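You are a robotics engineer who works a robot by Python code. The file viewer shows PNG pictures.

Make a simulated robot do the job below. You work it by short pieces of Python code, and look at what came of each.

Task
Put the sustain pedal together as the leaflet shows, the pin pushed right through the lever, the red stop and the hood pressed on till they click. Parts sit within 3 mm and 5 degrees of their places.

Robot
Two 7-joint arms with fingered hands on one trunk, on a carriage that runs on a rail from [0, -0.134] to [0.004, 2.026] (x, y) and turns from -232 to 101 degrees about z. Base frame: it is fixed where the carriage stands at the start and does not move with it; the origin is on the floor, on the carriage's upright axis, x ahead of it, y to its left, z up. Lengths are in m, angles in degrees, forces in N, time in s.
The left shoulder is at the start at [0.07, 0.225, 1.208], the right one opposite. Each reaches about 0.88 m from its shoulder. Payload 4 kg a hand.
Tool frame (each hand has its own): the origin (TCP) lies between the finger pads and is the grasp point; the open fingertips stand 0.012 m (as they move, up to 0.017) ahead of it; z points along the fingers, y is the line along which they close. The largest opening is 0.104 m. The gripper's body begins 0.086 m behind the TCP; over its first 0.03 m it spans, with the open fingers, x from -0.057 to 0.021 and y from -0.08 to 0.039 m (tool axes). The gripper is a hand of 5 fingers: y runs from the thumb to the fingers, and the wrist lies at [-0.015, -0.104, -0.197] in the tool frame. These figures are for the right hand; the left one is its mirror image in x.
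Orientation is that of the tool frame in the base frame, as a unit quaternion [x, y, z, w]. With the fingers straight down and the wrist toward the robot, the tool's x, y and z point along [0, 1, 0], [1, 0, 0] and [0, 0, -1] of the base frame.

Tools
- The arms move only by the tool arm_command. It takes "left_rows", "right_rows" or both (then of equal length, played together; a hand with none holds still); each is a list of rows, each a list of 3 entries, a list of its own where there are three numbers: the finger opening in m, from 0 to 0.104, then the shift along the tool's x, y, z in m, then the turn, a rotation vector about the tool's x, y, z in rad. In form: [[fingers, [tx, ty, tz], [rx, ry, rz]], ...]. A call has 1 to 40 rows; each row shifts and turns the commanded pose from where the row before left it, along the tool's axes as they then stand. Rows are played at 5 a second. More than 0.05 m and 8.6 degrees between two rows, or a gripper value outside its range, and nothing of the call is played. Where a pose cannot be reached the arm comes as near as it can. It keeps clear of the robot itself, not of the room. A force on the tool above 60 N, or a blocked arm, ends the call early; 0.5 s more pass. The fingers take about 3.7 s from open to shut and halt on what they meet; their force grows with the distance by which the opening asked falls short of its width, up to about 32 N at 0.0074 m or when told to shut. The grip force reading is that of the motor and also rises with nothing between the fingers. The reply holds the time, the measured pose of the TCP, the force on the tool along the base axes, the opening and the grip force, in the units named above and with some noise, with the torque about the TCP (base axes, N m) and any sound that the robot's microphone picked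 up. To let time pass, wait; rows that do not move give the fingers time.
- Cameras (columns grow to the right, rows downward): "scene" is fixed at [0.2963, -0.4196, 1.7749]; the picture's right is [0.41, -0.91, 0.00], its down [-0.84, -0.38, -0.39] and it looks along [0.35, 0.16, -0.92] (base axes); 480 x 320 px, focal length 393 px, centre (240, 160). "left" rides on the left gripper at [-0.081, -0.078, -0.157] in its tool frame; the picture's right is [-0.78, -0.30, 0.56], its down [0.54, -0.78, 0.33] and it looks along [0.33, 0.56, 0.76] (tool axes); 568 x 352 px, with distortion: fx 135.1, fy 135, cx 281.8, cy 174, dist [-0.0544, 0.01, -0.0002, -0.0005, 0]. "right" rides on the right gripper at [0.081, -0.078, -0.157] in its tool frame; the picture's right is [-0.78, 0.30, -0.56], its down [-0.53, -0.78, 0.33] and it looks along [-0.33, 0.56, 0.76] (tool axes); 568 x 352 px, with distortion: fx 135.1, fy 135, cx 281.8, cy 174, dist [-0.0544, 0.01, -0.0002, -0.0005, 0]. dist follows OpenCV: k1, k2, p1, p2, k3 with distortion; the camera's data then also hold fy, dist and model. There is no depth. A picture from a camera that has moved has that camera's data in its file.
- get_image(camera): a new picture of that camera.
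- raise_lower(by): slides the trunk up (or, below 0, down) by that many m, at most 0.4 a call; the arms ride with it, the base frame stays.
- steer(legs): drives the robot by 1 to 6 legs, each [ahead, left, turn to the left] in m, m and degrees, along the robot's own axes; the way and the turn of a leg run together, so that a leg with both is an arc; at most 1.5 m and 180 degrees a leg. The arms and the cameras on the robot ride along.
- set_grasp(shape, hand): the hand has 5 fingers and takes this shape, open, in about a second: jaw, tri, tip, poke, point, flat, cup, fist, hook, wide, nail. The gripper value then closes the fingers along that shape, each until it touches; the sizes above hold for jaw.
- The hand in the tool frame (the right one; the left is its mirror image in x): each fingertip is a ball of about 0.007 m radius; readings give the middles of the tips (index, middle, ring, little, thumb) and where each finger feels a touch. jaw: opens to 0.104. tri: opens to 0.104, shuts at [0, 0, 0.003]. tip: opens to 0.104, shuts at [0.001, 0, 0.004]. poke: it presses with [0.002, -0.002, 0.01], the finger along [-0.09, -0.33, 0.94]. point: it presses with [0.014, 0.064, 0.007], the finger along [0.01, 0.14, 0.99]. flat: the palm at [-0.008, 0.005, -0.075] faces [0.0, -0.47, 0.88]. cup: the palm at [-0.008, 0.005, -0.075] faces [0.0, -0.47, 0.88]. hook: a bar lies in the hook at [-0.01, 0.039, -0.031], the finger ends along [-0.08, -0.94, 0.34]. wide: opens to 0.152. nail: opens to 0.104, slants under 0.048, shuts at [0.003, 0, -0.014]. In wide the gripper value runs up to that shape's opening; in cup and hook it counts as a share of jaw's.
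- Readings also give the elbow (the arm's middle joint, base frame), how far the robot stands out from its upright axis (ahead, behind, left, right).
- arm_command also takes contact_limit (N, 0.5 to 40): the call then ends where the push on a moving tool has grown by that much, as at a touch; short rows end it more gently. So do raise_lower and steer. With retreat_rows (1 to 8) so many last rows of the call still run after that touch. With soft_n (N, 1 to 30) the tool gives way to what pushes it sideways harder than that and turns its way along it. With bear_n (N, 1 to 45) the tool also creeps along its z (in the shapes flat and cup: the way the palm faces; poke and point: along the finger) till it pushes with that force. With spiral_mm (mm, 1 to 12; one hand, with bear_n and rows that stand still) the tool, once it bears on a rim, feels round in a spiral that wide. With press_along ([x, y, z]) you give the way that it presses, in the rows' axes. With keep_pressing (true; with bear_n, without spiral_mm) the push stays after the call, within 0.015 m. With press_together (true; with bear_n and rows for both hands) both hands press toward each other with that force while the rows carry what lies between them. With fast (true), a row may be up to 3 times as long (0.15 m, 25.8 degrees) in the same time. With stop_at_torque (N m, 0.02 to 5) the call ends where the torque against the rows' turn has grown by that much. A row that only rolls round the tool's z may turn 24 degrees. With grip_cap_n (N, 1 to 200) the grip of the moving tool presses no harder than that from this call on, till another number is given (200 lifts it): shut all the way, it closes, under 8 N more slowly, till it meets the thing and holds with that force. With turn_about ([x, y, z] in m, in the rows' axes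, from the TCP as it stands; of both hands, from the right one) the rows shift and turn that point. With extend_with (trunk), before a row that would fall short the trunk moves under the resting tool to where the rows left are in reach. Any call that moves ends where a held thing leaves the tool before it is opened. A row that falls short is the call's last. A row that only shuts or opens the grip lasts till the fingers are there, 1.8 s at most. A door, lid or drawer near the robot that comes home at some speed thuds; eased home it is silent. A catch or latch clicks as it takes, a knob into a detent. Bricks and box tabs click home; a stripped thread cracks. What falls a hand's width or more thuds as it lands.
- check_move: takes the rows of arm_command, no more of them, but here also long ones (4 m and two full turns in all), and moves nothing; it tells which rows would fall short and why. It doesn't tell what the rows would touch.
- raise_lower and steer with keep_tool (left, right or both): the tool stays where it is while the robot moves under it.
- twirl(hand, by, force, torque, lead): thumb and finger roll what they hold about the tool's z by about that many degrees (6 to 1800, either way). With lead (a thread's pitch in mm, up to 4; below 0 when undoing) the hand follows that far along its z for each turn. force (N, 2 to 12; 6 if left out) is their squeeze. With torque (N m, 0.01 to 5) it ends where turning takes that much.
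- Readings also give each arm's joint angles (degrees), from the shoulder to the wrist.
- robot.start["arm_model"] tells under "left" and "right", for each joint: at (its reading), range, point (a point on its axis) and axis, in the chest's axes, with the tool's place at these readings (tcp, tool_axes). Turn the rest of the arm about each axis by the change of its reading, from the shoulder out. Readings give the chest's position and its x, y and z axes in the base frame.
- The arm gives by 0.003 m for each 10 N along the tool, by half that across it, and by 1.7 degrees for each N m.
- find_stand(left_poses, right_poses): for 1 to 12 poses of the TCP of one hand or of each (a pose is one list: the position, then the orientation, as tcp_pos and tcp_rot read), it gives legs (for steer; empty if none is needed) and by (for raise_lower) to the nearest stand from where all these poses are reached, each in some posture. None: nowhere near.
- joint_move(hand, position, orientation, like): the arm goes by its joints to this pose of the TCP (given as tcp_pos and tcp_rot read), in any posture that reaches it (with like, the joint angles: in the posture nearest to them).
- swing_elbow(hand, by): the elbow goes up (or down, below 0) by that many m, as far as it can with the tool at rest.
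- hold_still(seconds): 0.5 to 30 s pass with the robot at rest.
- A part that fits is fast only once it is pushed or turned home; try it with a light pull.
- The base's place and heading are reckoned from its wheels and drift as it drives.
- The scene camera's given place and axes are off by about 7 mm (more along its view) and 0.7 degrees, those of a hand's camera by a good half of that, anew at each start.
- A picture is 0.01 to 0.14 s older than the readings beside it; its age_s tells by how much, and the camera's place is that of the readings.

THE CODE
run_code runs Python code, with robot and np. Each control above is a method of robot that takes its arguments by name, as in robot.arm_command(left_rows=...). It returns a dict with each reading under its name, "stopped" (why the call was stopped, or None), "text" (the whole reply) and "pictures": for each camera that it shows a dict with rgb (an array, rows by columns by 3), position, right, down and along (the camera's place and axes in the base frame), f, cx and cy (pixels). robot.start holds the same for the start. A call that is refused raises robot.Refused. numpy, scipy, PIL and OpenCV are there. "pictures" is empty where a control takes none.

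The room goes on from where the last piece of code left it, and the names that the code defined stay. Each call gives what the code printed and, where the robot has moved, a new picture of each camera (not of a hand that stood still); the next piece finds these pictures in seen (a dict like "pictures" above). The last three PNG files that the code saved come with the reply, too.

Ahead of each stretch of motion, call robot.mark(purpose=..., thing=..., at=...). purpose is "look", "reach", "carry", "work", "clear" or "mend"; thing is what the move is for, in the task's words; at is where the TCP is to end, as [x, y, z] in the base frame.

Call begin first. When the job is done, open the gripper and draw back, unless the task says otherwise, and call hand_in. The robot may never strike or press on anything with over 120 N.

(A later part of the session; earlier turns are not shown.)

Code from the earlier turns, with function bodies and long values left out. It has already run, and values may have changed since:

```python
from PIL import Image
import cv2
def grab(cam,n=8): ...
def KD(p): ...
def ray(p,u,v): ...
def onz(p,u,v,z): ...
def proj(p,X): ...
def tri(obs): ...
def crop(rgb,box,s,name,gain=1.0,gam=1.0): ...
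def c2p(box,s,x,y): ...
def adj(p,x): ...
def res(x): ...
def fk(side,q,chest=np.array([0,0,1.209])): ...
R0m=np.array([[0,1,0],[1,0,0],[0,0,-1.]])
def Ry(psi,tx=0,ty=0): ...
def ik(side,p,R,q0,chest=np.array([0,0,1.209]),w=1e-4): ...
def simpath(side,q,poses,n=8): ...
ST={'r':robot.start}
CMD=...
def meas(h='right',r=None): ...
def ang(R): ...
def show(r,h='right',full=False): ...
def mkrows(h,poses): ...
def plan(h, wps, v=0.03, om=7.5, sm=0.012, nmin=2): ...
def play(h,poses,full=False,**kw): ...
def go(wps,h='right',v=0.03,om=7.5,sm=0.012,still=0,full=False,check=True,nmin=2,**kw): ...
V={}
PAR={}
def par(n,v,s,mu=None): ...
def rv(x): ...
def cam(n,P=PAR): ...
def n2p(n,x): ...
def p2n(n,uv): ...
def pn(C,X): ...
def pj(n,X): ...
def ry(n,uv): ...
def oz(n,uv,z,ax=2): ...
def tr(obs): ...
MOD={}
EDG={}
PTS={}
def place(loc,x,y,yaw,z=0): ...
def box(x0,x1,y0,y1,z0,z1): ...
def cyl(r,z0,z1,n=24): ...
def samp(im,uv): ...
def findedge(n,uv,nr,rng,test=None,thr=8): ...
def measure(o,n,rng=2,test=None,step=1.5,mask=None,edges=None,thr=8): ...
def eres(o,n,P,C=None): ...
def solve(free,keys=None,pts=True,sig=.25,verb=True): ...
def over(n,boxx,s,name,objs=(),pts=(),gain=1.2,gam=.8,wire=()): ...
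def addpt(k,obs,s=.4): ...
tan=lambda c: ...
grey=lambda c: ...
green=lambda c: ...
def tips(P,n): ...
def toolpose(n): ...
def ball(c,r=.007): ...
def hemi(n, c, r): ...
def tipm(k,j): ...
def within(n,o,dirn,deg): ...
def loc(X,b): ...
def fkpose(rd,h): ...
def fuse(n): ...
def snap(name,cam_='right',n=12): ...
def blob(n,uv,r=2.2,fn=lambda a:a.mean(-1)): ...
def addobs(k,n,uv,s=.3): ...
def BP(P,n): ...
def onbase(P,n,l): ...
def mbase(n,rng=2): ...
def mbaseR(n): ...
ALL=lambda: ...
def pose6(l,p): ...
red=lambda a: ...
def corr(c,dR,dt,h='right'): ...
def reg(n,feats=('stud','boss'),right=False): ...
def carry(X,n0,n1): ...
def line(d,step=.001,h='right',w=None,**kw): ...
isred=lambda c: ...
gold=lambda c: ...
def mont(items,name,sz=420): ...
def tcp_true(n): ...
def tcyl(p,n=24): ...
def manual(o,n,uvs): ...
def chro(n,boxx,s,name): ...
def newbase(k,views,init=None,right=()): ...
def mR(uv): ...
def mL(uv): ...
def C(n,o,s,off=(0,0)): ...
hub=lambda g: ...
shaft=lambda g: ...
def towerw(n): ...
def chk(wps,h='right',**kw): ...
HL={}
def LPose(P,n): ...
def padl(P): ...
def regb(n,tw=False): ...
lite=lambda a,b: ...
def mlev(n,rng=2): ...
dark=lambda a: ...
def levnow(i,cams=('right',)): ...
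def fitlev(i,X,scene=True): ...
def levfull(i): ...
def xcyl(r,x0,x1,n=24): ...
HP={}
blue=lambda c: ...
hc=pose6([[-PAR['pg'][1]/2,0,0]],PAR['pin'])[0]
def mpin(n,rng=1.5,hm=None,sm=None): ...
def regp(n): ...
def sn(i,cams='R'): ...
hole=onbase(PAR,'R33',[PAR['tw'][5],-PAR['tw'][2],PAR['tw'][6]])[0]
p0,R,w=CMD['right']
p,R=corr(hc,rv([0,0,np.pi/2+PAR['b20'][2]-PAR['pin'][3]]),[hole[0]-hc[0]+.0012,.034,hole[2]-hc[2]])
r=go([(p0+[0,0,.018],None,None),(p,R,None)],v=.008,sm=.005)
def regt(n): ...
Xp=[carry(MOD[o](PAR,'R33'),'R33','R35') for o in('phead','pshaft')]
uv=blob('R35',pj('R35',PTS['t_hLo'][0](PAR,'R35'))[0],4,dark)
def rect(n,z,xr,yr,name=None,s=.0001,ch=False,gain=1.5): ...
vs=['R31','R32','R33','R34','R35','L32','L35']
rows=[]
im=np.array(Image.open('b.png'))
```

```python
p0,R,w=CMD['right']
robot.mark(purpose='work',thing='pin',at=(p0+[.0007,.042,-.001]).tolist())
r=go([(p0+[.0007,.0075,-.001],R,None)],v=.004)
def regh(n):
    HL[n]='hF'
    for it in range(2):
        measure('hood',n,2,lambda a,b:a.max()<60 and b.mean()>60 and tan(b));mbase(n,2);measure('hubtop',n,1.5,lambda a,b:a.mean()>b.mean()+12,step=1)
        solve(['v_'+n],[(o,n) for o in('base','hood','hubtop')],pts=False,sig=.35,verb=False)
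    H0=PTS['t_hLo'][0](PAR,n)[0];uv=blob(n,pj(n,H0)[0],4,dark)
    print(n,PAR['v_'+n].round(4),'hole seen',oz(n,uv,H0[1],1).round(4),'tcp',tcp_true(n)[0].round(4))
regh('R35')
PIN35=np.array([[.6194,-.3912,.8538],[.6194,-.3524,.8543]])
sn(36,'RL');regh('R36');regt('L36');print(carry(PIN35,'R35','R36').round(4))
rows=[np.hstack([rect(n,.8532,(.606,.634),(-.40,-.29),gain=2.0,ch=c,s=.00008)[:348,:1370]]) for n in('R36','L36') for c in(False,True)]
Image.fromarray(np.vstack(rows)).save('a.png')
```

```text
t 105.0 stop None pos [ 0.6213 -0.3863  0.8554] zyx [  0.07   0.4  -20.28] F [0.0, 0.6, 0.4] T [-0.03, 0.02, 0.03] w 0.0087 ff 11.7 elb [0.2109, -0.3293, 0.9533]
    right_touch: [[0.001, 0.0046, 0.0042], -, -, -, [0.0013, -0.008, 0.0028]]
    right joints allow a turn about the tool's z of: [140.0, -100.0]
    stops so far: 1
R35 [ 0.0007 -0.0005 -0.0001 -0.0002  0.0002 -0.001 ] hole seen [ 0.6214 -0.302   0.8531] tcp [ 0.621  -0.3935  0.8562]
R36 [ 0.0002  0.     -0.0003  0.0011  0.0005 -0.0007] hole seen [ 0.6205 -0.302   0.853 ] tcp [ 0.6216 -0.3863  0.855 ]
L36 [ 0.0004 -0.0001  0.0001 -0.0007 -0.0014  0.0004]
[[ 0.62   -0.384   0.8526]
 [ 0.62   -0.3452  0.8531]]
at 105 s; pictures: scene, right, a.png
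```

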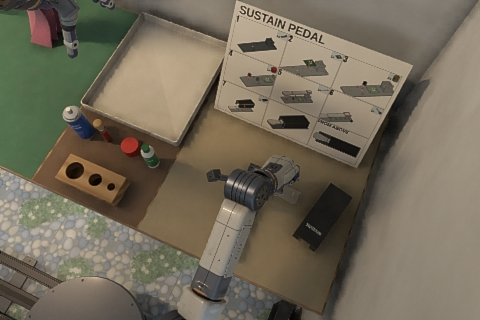

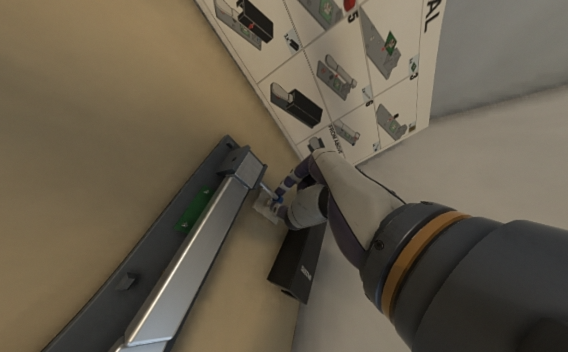

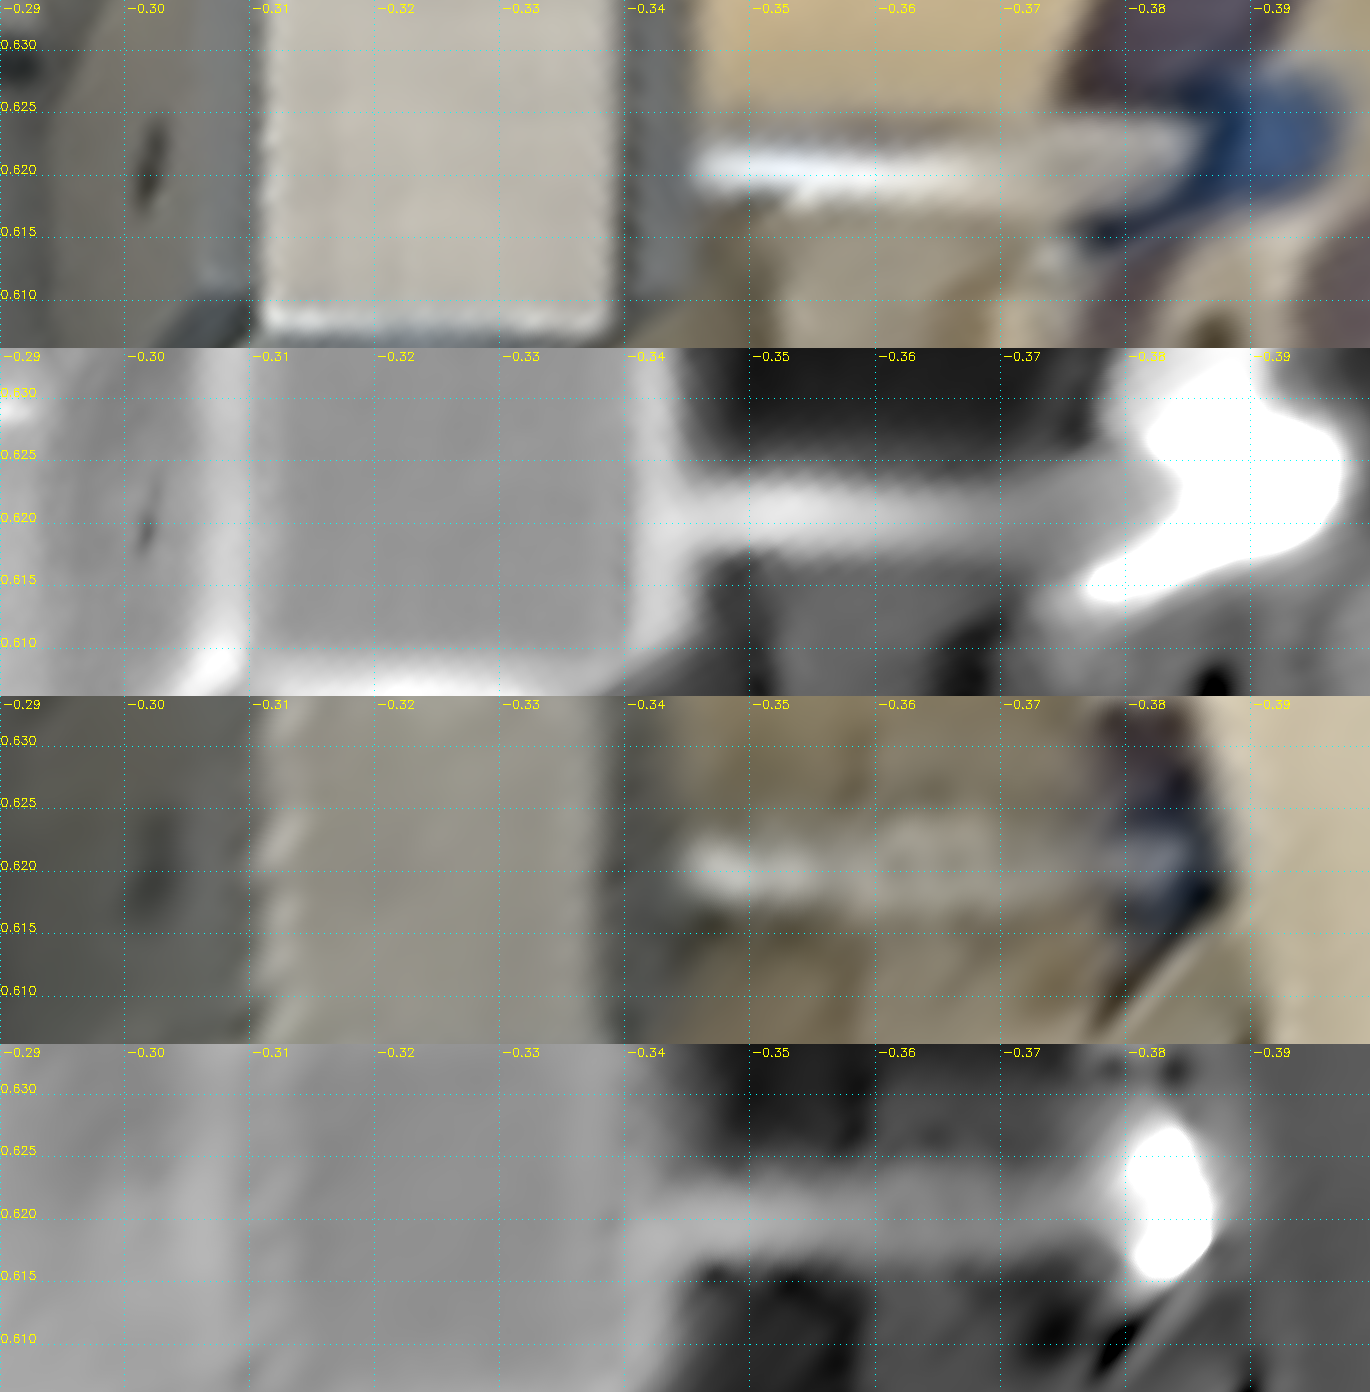

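```python
r=line([0,.015,0],.001,contact_limit=2)
def pinview(i):
    sn(i,'RL');regh('R%d'%i);regt('L%d'%i);print(carry(PIN35,'R35','R%d'%i).round(4))
    rows=[rect(n,.8532,(.596,.644),(-.40,-.29),gain=2.0,s=.00008)[:598,:1370] for n in('R%d'%i,'L%d'%i)]
    Image.fromarray(np.vstack(rows)).save('a.png')
pinview(37)
```

```text
t 108.2 stop None pos [ 0.6212 -0.3732  0.8539] zyx [  0.14   0.3  -20.19] F [0.5, 0.0, 0.1] T [-0.02, -0.02, 0.0] w 0.0082 ff 11.8 elb [0.2111, -0.3223, 0.9509]
    right_touch: [[0.0014, 0.0053, 0.0037], -, -, -, [0.0008, -0.0082, 0.0029]]
    right joints allow a turn about the tool's z of: [140.0, -110.0]
    stops so far: 1
R37 [ 0.0004  0.0006 -0.      0.001  -0.0004 -0.0005] hole seen [ 0.6206 -0.302   0.8535] tcp [ 0.6213 -0.3729  0.8544]
L37 [ 0.0004 -0.0002  0.0001 -0.0006 -0.0013  0.0007]
[[ 0.6197 -0.3707  0.852 ]
 [ 0.6197 -0.3319  0.8524]]
at 108 s; pictures: scene, right, a.png
```

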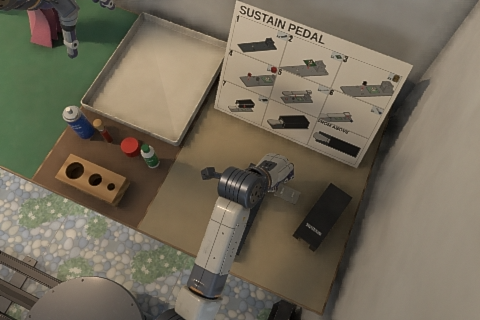

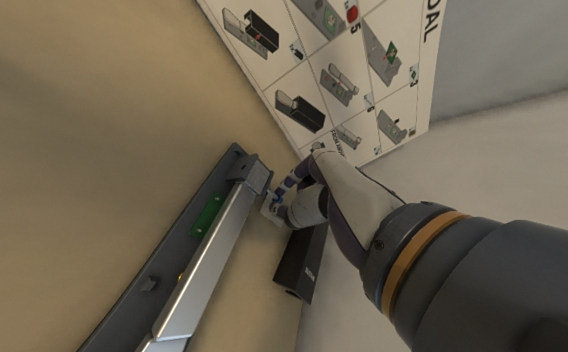

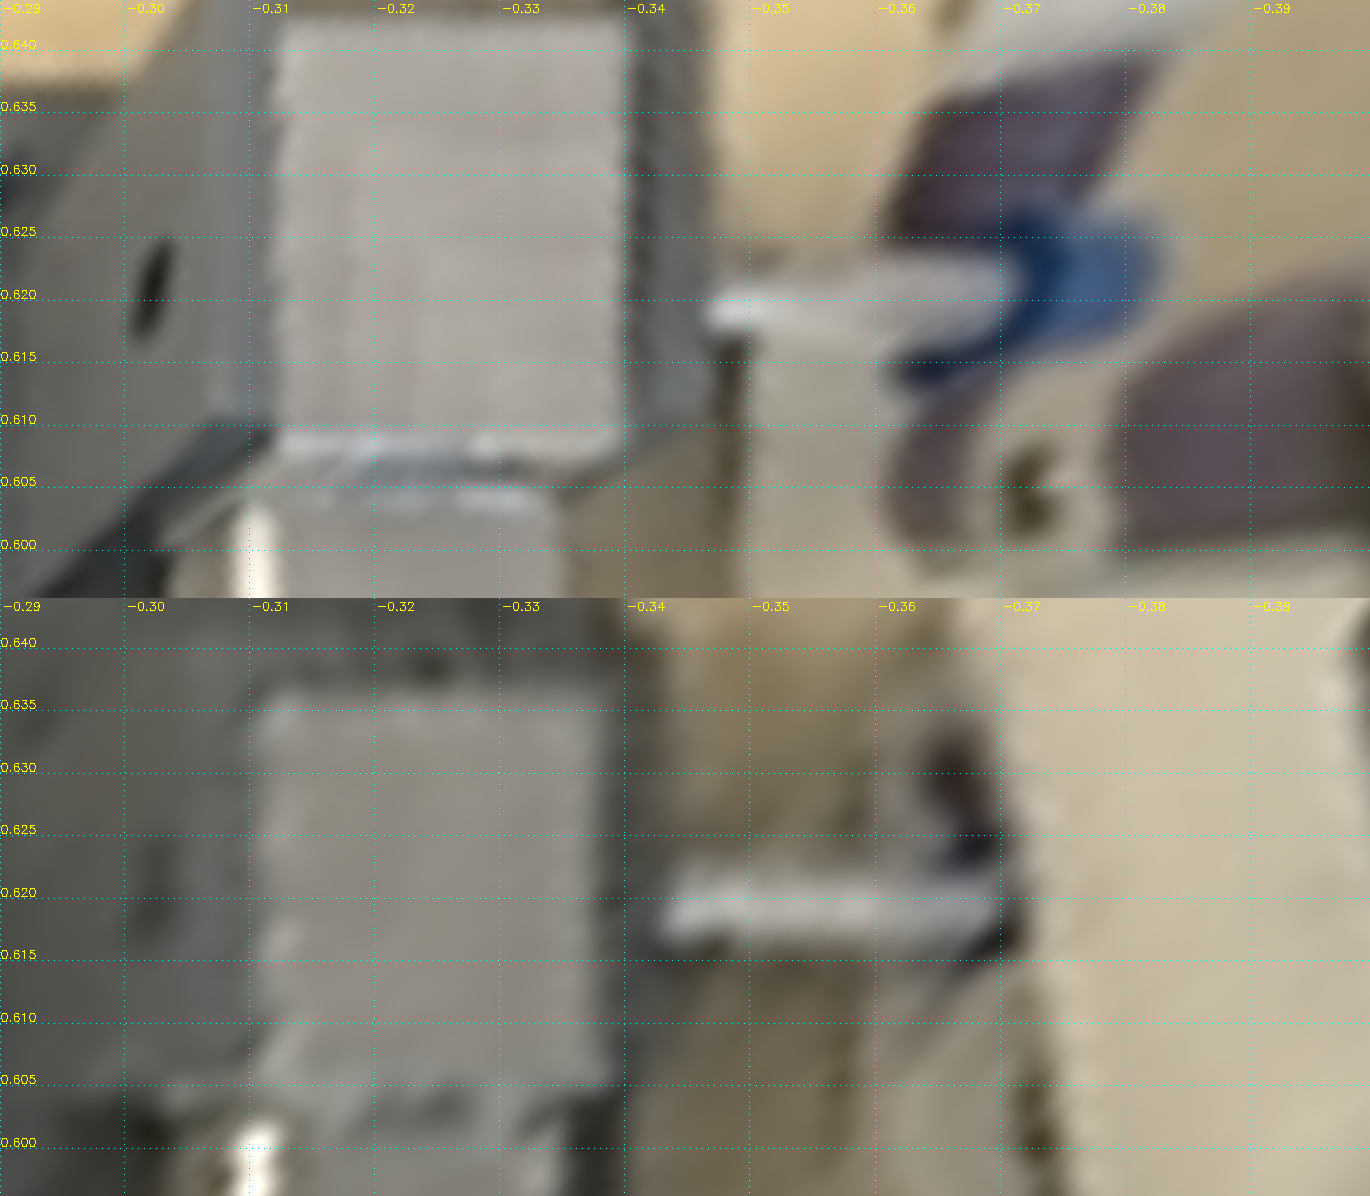

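```python
p0,R,w=CMD['right']
poses=[(p0+[.0004,y,.0008],R,0.) for y in np.arange(.0015,.0316,.0015)]
r=play('right',poses,contact_limit=2.2)
if r['stopped']:CMD['right']=[np.array([poses[0][0][0],(meas()[0][1]+fkpose(r,'right')[0][1])/2,poses[0][0][2]]),R,0.]
pinview(38)
crop(V['R38']['fl'],(235,160,315,240),12,'b.png',1.8,.8)
```

```text
t 112.0 stop stopped in row 17 (right hand): the force on the tool changed by as much as was asked; the commanded pose now lies on the row's line, as far along as the tool got pos [ 0.6217 -0.3526  0.8562] zyx [  0.07   0.4  -20.28] F [-0.4, -0.9, 0.7] T [0.03, 0.0, 0.01] w 0.0082 ff 11.9 elb [0.2181, -0.3138, 0.942]
    right_touch: [[0.0012, 0.0052, 0.004], -, -, -, [0.0008, -0.0083, 0.0028]]
    right joints allow a turn about the tool's z of: [140.0, -110.0]
    stops so far: 1
    stopped in row 17 (right hand): the force on the tool changed by as much as was asked; the commanded pose now lies on the row's line, as far along as the tool got
R38 [ 0.0001  0.0007 -0.0008  0.0016  0.     -0.0004] hole seen [ 0.6206 -0.302   0.853 ] tcp [ 0.6221 -0.3515  0.8555]
L38 [ 0.0004 -0.0002  0.0001 -0.0009 -0.0014  0.0004]
[[ 0.6205 -0.3492  0.8531]
 [ 0.6205 -0.3104  0.8536]]
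at 112 s; pictures: scene, right, a.png, b.png
```

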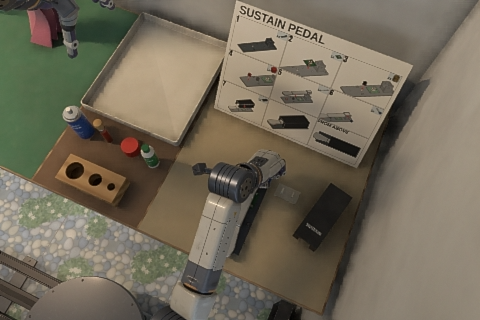

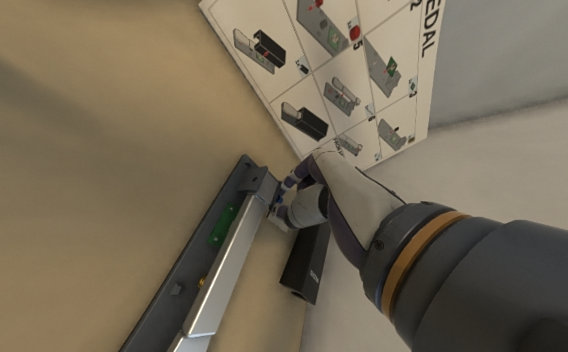

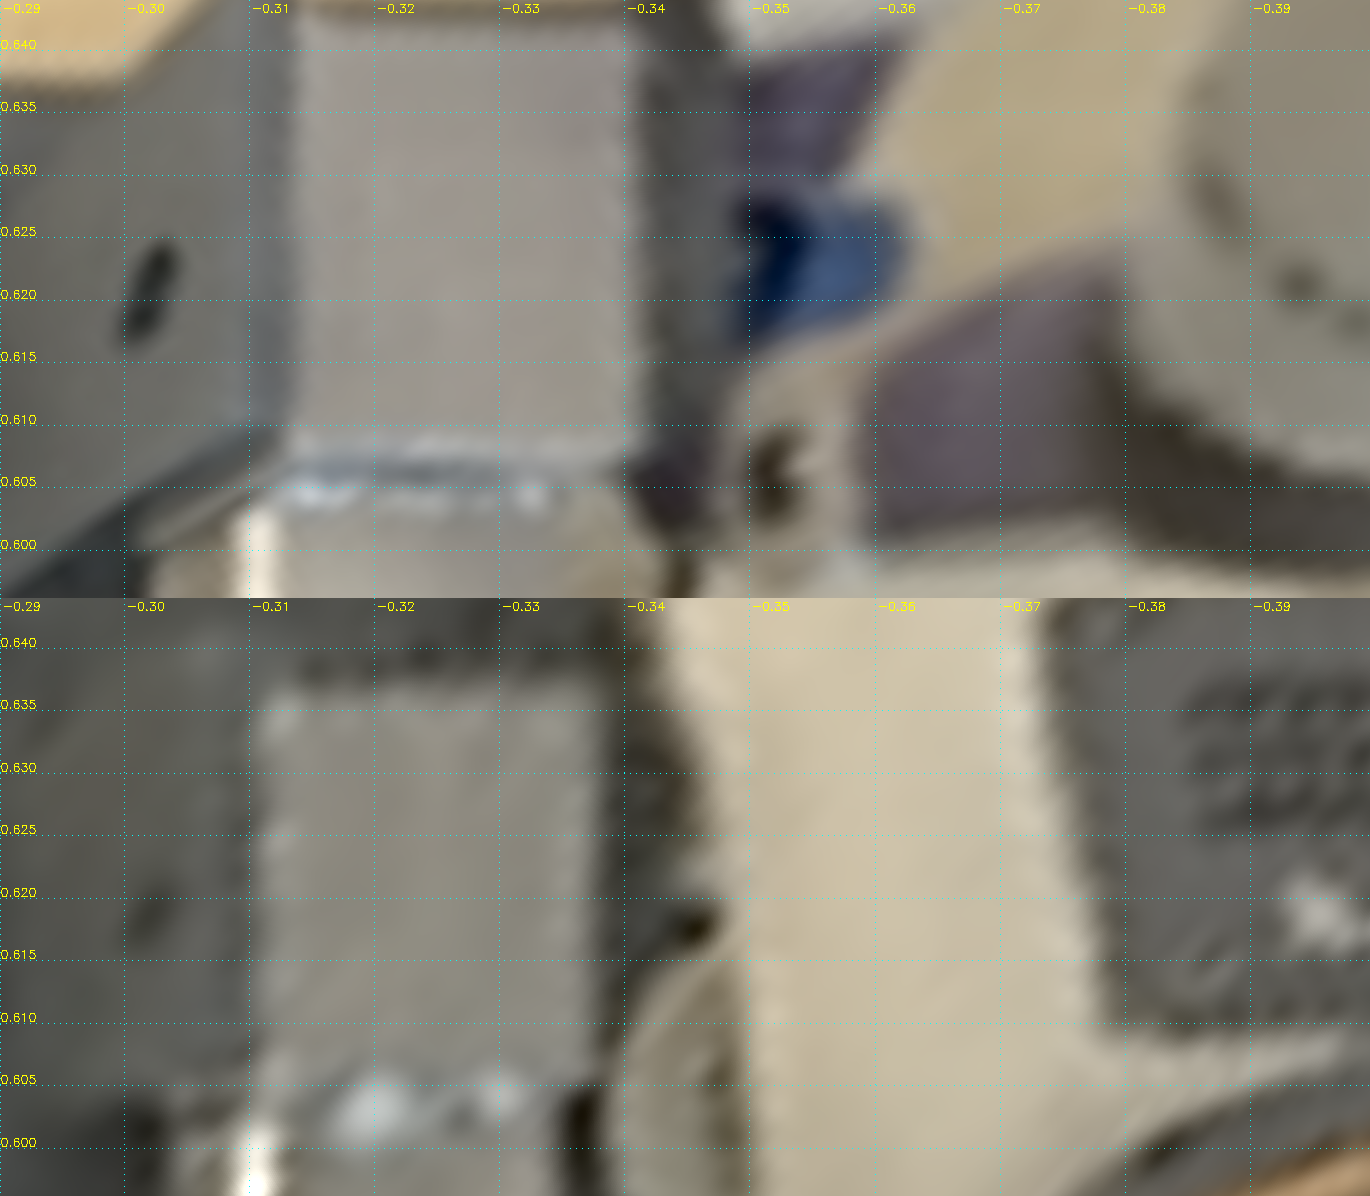

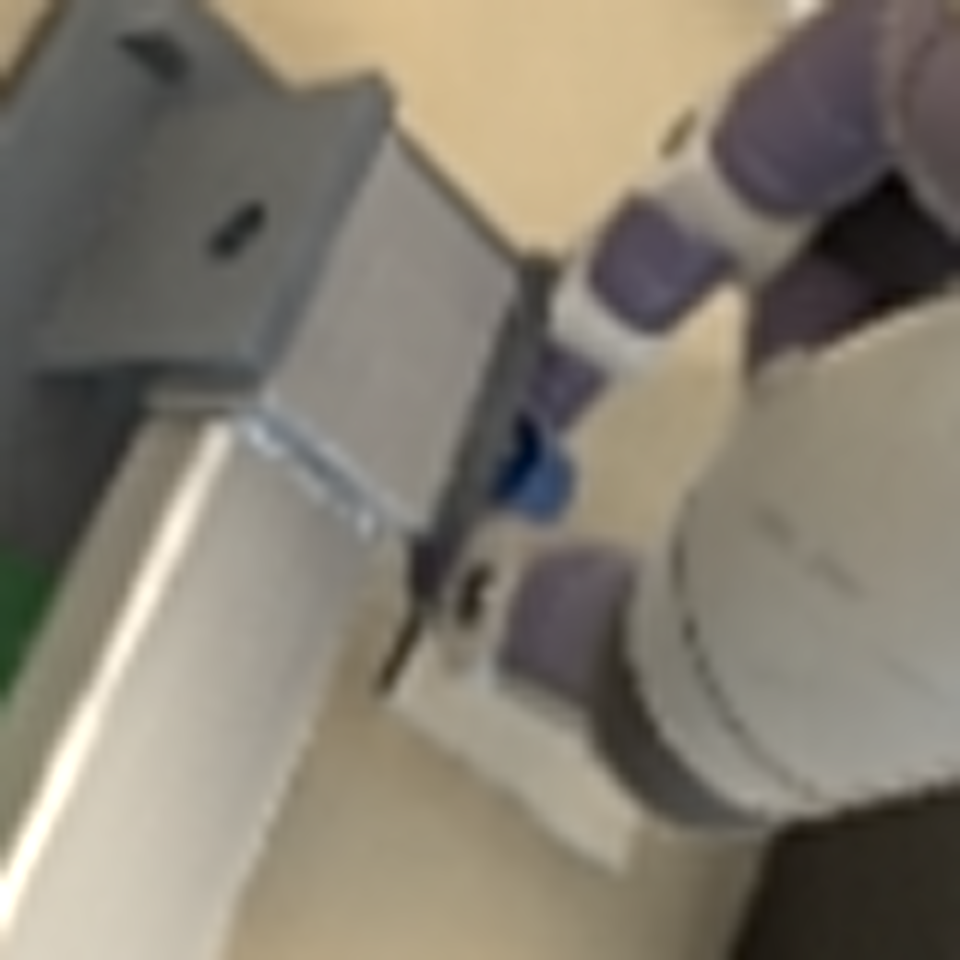

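```python
p0,R,w=CMD['right'];e=tcp_true('R38')[0]-p0;print(e)
robot.mark(purpose='reach',thing='pin',at=[.603,-.368,.857])
r=play('right',[(p0,R,.021)]);ft=np.array(r['right_fingertips']);print(ft[[0,4]])
Rq=rv([-np.radians(6),0,0])@R0m
e=np.array([.0012,0,-.0005])
tq=np.array([.6203,-.3685,.8532])-Rq@[0,.0172,.004]-e
r=go([(np.r_[p0[0],tq[1],tq[2]],Rq,None),(tq,Rq,None)],v=.006,sm=.003)
sn(39,'RL');regh('R39');regt('L39');p,R=tcp_true('R39');print('index',p+R@np.array(r['right_fingertips'][0]))
par('p39',[.6203,-.349,.8532,np.pi/2,0,0],[.0005,.004,.0005,.01,.01,1e-4]);HP['R39']='p39'
for it in range(3):
    measure('phead','R39',2.5,lambda a,b:blue(a) and b[0]>b[2]*1.1 and b.mean()>50,step=1);solve(['p39'],[('phead','R39')],pts=False,verb=it==2)
over('R39',(225,140,315,230),12,'b.png',['phead','idx'],gain=1.8)
```

```text
[ 0.00161333  0.00105332 -0.00056896]
t 113.4 stop None pos [ 0.6219 -0.3526  0.856 ] zyx [  0.07   0.4  -20.28] F [0.5, 0.1, 0.4] T [-0.01, 0.02, 0.0] w 0.0216 ff 0.1 elb [0.2181, -0.3138, 0.942]
    left_mean force: [0.12, -0.17, -0.13]
    right_mean force: [0.09, -0.25, 0.33]
    right joints allow a turn about the tool's z of: [140.0, -110.0]
    stops so far: 1
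[[-0.0001  0.0182  0.0039]
 [-0.0001 -0.0186  0.0023]]
t 115.3 stop None pos [ 0.6037 -0.3671  0.8575] zyx [ 0.01  0.16 -6.32] F [-0.4, 1.1, -0.9] T [0.02, 0.01, 0.0] w 0.0215 ff 0.1 elb [0.1998, -0.3272, 0.9454]
    right joints allow a turn about the tool's z of: [160.0, -100.0]
    stops so far: 1
R39 [-0.0002  0.0002 -0.0002  0.0012 -0.0006 -0.0002] hole seen [ 0.6397 -0.302   0.8218] tcp [ 0.6038 -0.3673  0.8572]
L39 [ 0.0004 -0.0001  0.0002 -0.0011 -0.0017 -0.    ]
index [ 0.6220399  -0.36782449  0.85336023]
p39 [ 0.62   -0.3485  0.853   1.5713  0.0003 -0.    ] +- [0.0003 0.0003 0.0004 0.0099 0.01   0.0001]
at 115 s; pictures: scene, right, b.png
```

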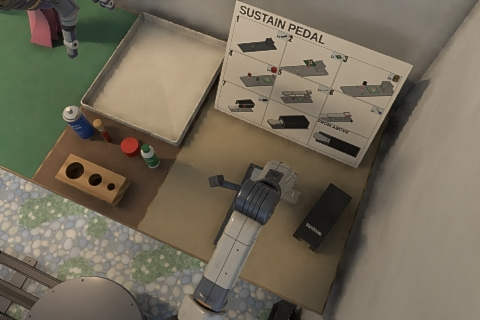

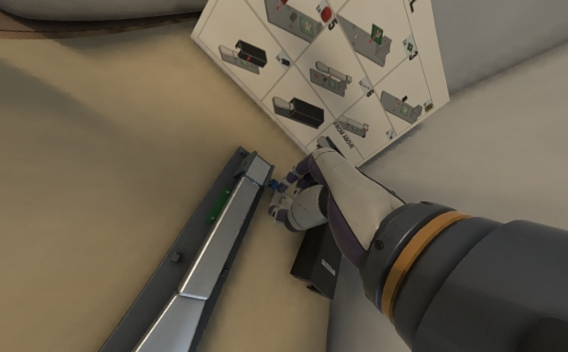

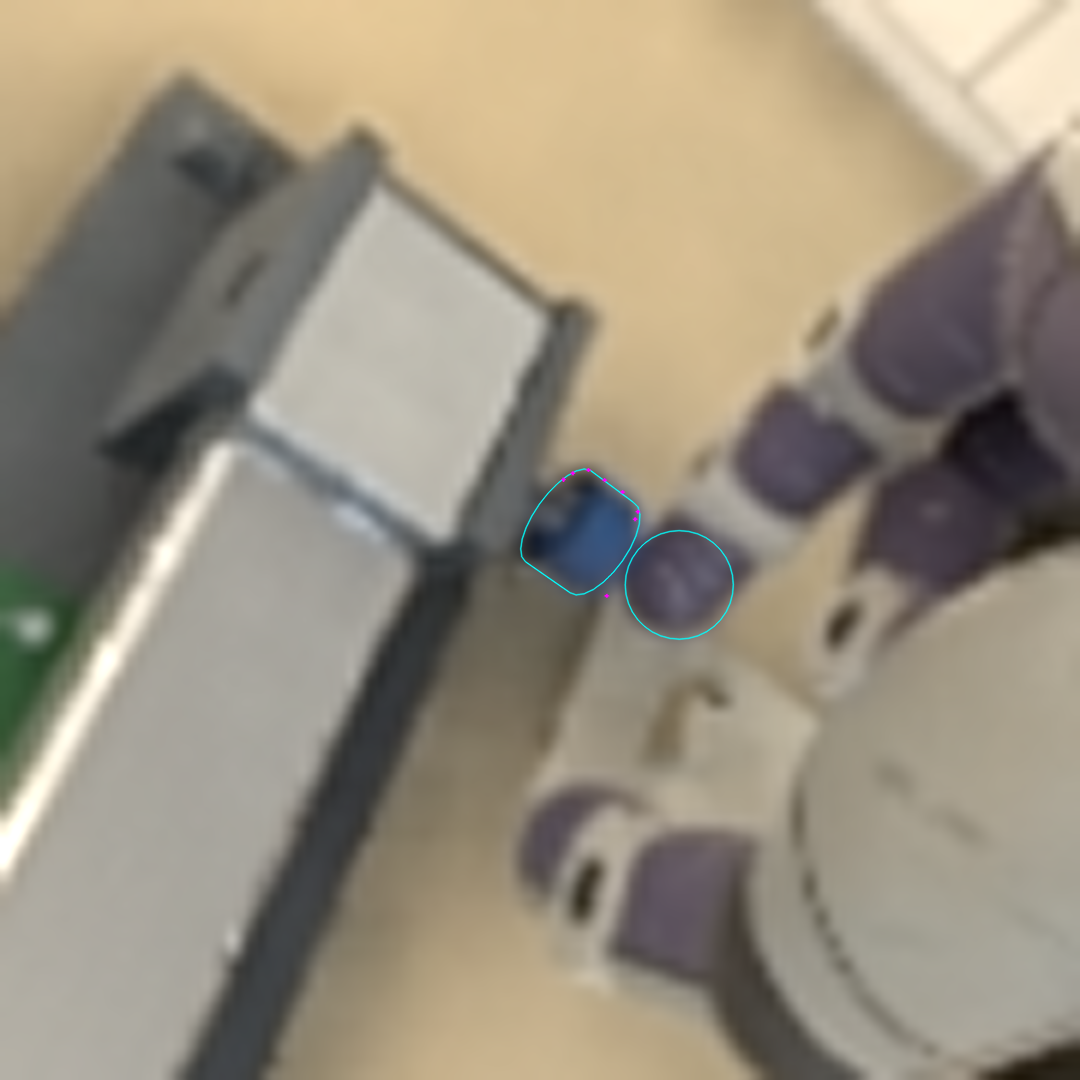

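```python
p0,R,w=CMD['right']
robot.mark(purpose='work',thing='pin',at=(p0+[-.0015,.016,0]).tolist())
poses=[(p0+[-.0015,y,0],R,w) for y in np.arange(.001,.0201,.001)]
r=play('right',poses,contact_limit=2.5)
if r['stopped']:CMD['right']=[np.array([poses[0][0][0],(meas()[0][1]+fkpose(r,'right')[0][1])/2,poses[0][0][2]]),R,w]
def pincheck(i):
    sn(i,'RL');n='R%d'%i;regh(n);regt('L%d'%i);p,R=tcp_true(n);c=p+R@np.array(ST['r']['right_fingertips'][0]);print('index',c)
    par('p%d'%i,[.6202,-.3385,.8532,np.pi/2,0,0],[.0005,.004,.0005,.01,.01,1e-4]);HP[n]='p%d'%i
    over(n,(235,150,315,230),12,'b.png',['phead','pshaft'],gain=1.8)
    rows=[rect(m,.8532,(.596,.644),(-.40,-.29),gain=2.0,s=.00008)[:598,:1370] for m in('R%d'%i,'L%d'%i)]
    Image.fromarray(np.vstack(rows)).save('a.png')
pincheck(40)
```

```text
t 119.3 stop stopped in row 17 (right hand): the force on the tool changed by as much as was asked; the commanded pose now lies on the row's line, as far along as the tool got pos [ 0.6017 -0.3529  0.8577] zyx [ 0.01  0.16 -6.32] F [-0.3, -1.7, 0.4] T [-0.01, -0.02, -0.02] w 0.0216 ff 0.0 elb [0.1963, -0.3232, 0.9452]
    right_touch: [[0.0062, 0.0202, -0.0022], -, -, -, -]
    right joints allow a turn about the tool's z of: [160.0, -110.0]
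    stops so far: 1
    stopped in row 17 (right hand): the force on the tool changed by as much as was asked; the commanded pose now lies on the row's line, as far along as the tool got
R40 [ 0.0005 -0.0004 -0.0003  0.0007 -0.0005 -0.0007] hole seen [ 0.626  -0.302   0.8351] tcp [ 0.6024 -0.3535  0.8571]
L40 [ 0.0004 -0.0001  0.0002 -0.001  -0.0015  0.0003]
index [ 0.62058996 -0.35412152  0.85325892]
at 119 s; pictures: scene, right, b.png, a.png
```

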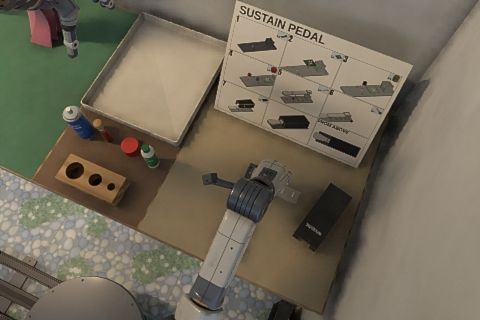

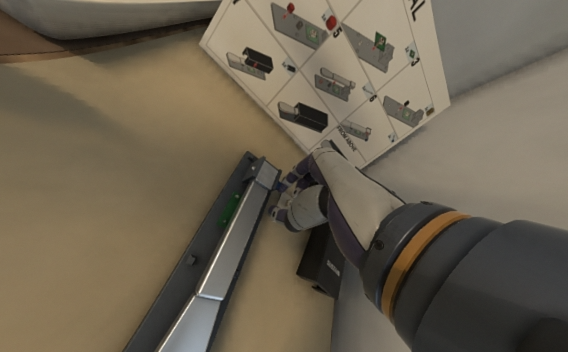

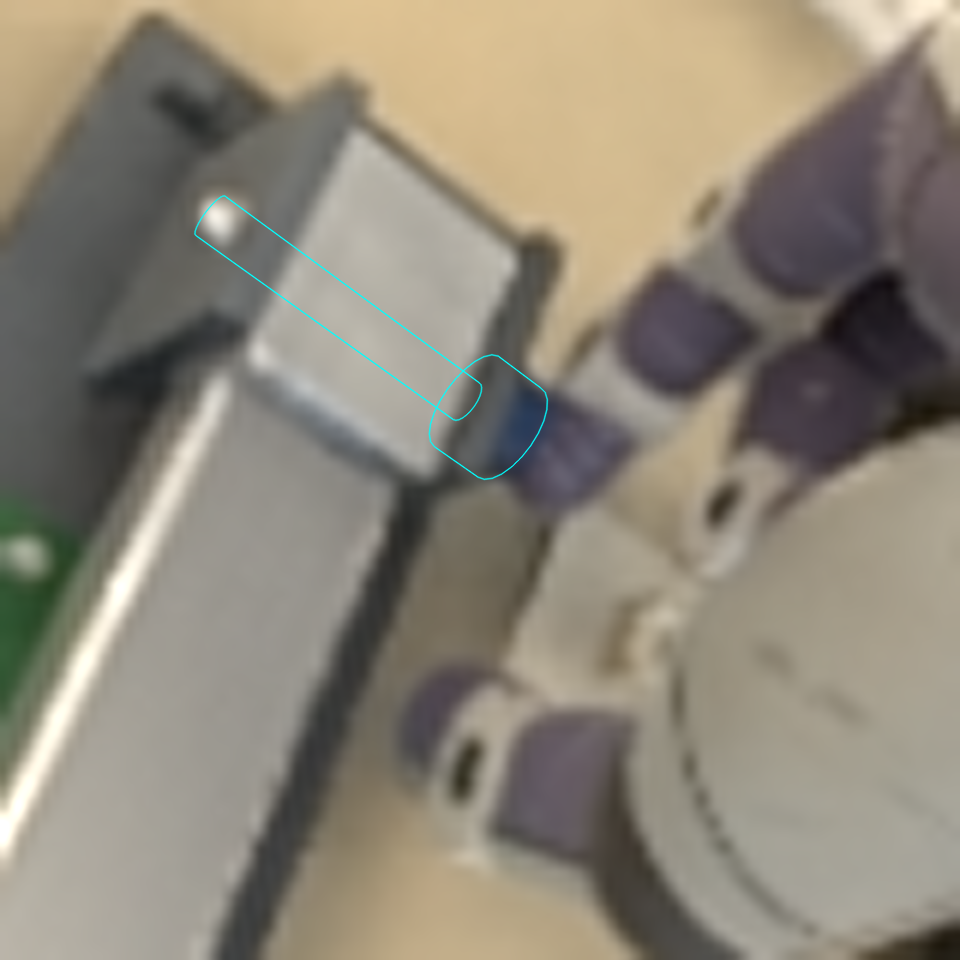

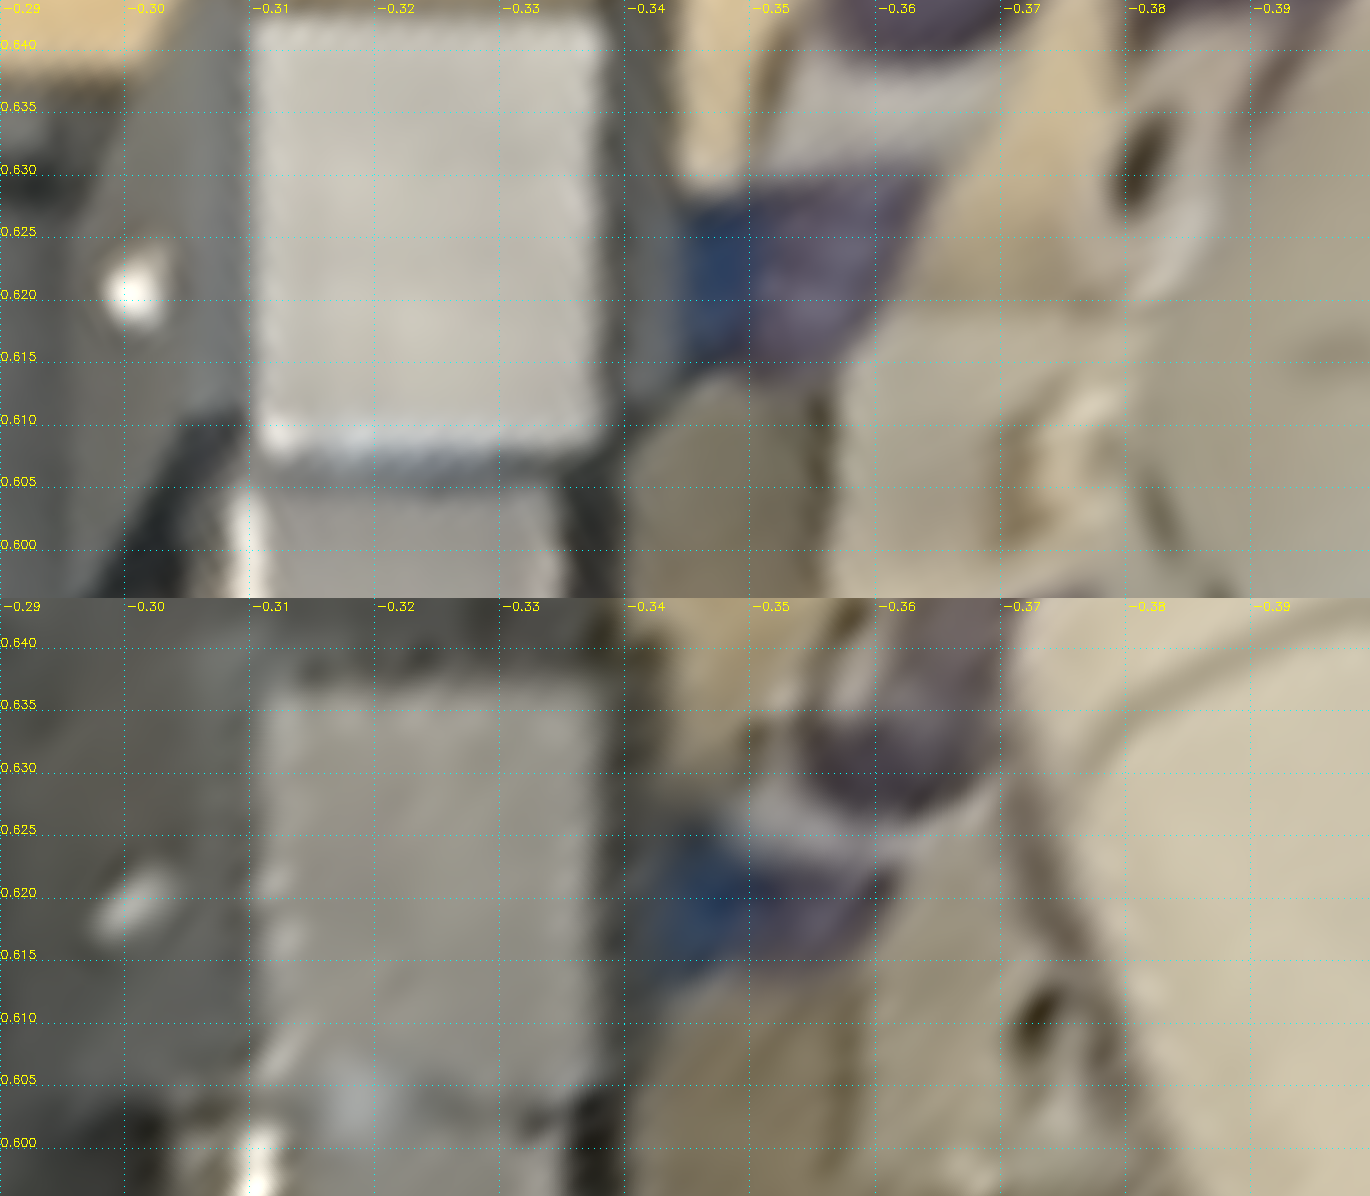

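```python
B=lambda l,n='R32':onbase(PAR,n,l)[0]
mont([(n,B([.108,.022,.01],n),.016,dict(gain=2.4)) for n in('R10','R11','R31','R35','R38','R5')],'a.png',480)
mont([(n,B([-.033,s*.026,.01],n),.016,dict(gain=2.2)) for n,s in(('R5',1),('R5',-1),('R7',-1),('R35',1),('R38',1),('R40',1))],'b.png',480)
# leaflet's top view, rectified
Q=[PAR['p_'+k] for k in('lfBL','lfBR','lfTL')];ex=Q[1]-Q[0];ey=Q[2]-Q[0];ex/=np.linalg.norm(ex);ey-=ex*(ey@ex);ey/=np.linalg.norm(ey)
def leaf(n,ur,vr,s=.0001):
    U,W=np.meshgrid(np.arange(ur[0],ur[1],s),np.arange(vr[1],vr[0],-s));uv=pj(n,Q[0]+U.reshape(-1,1)*ex+W.reshape(-1,1)*ey).reshape(U.shape+(2,)).astype(np.float32)
    return (255*np.clip(cv2.remap(V[n]['fl'].astype(np.float32),uv[...,0],uv[...,1],cv2.INTER_CUBIC)*1.7/255,0,1)**.6).astype(np.uint8)
Image.fromarray(np.vstack([leaf('R5',(.275,.415),(.02,.07))[:,:1398],leaf('R22',(.275,.415),(.02,.07))[:,:1398],leaf('R22',(.14,.28),(.005,.09))[:,:1398]])).save('c.png')
```

```text
at 119 s; pictures: a.png, b.png, c.png
```

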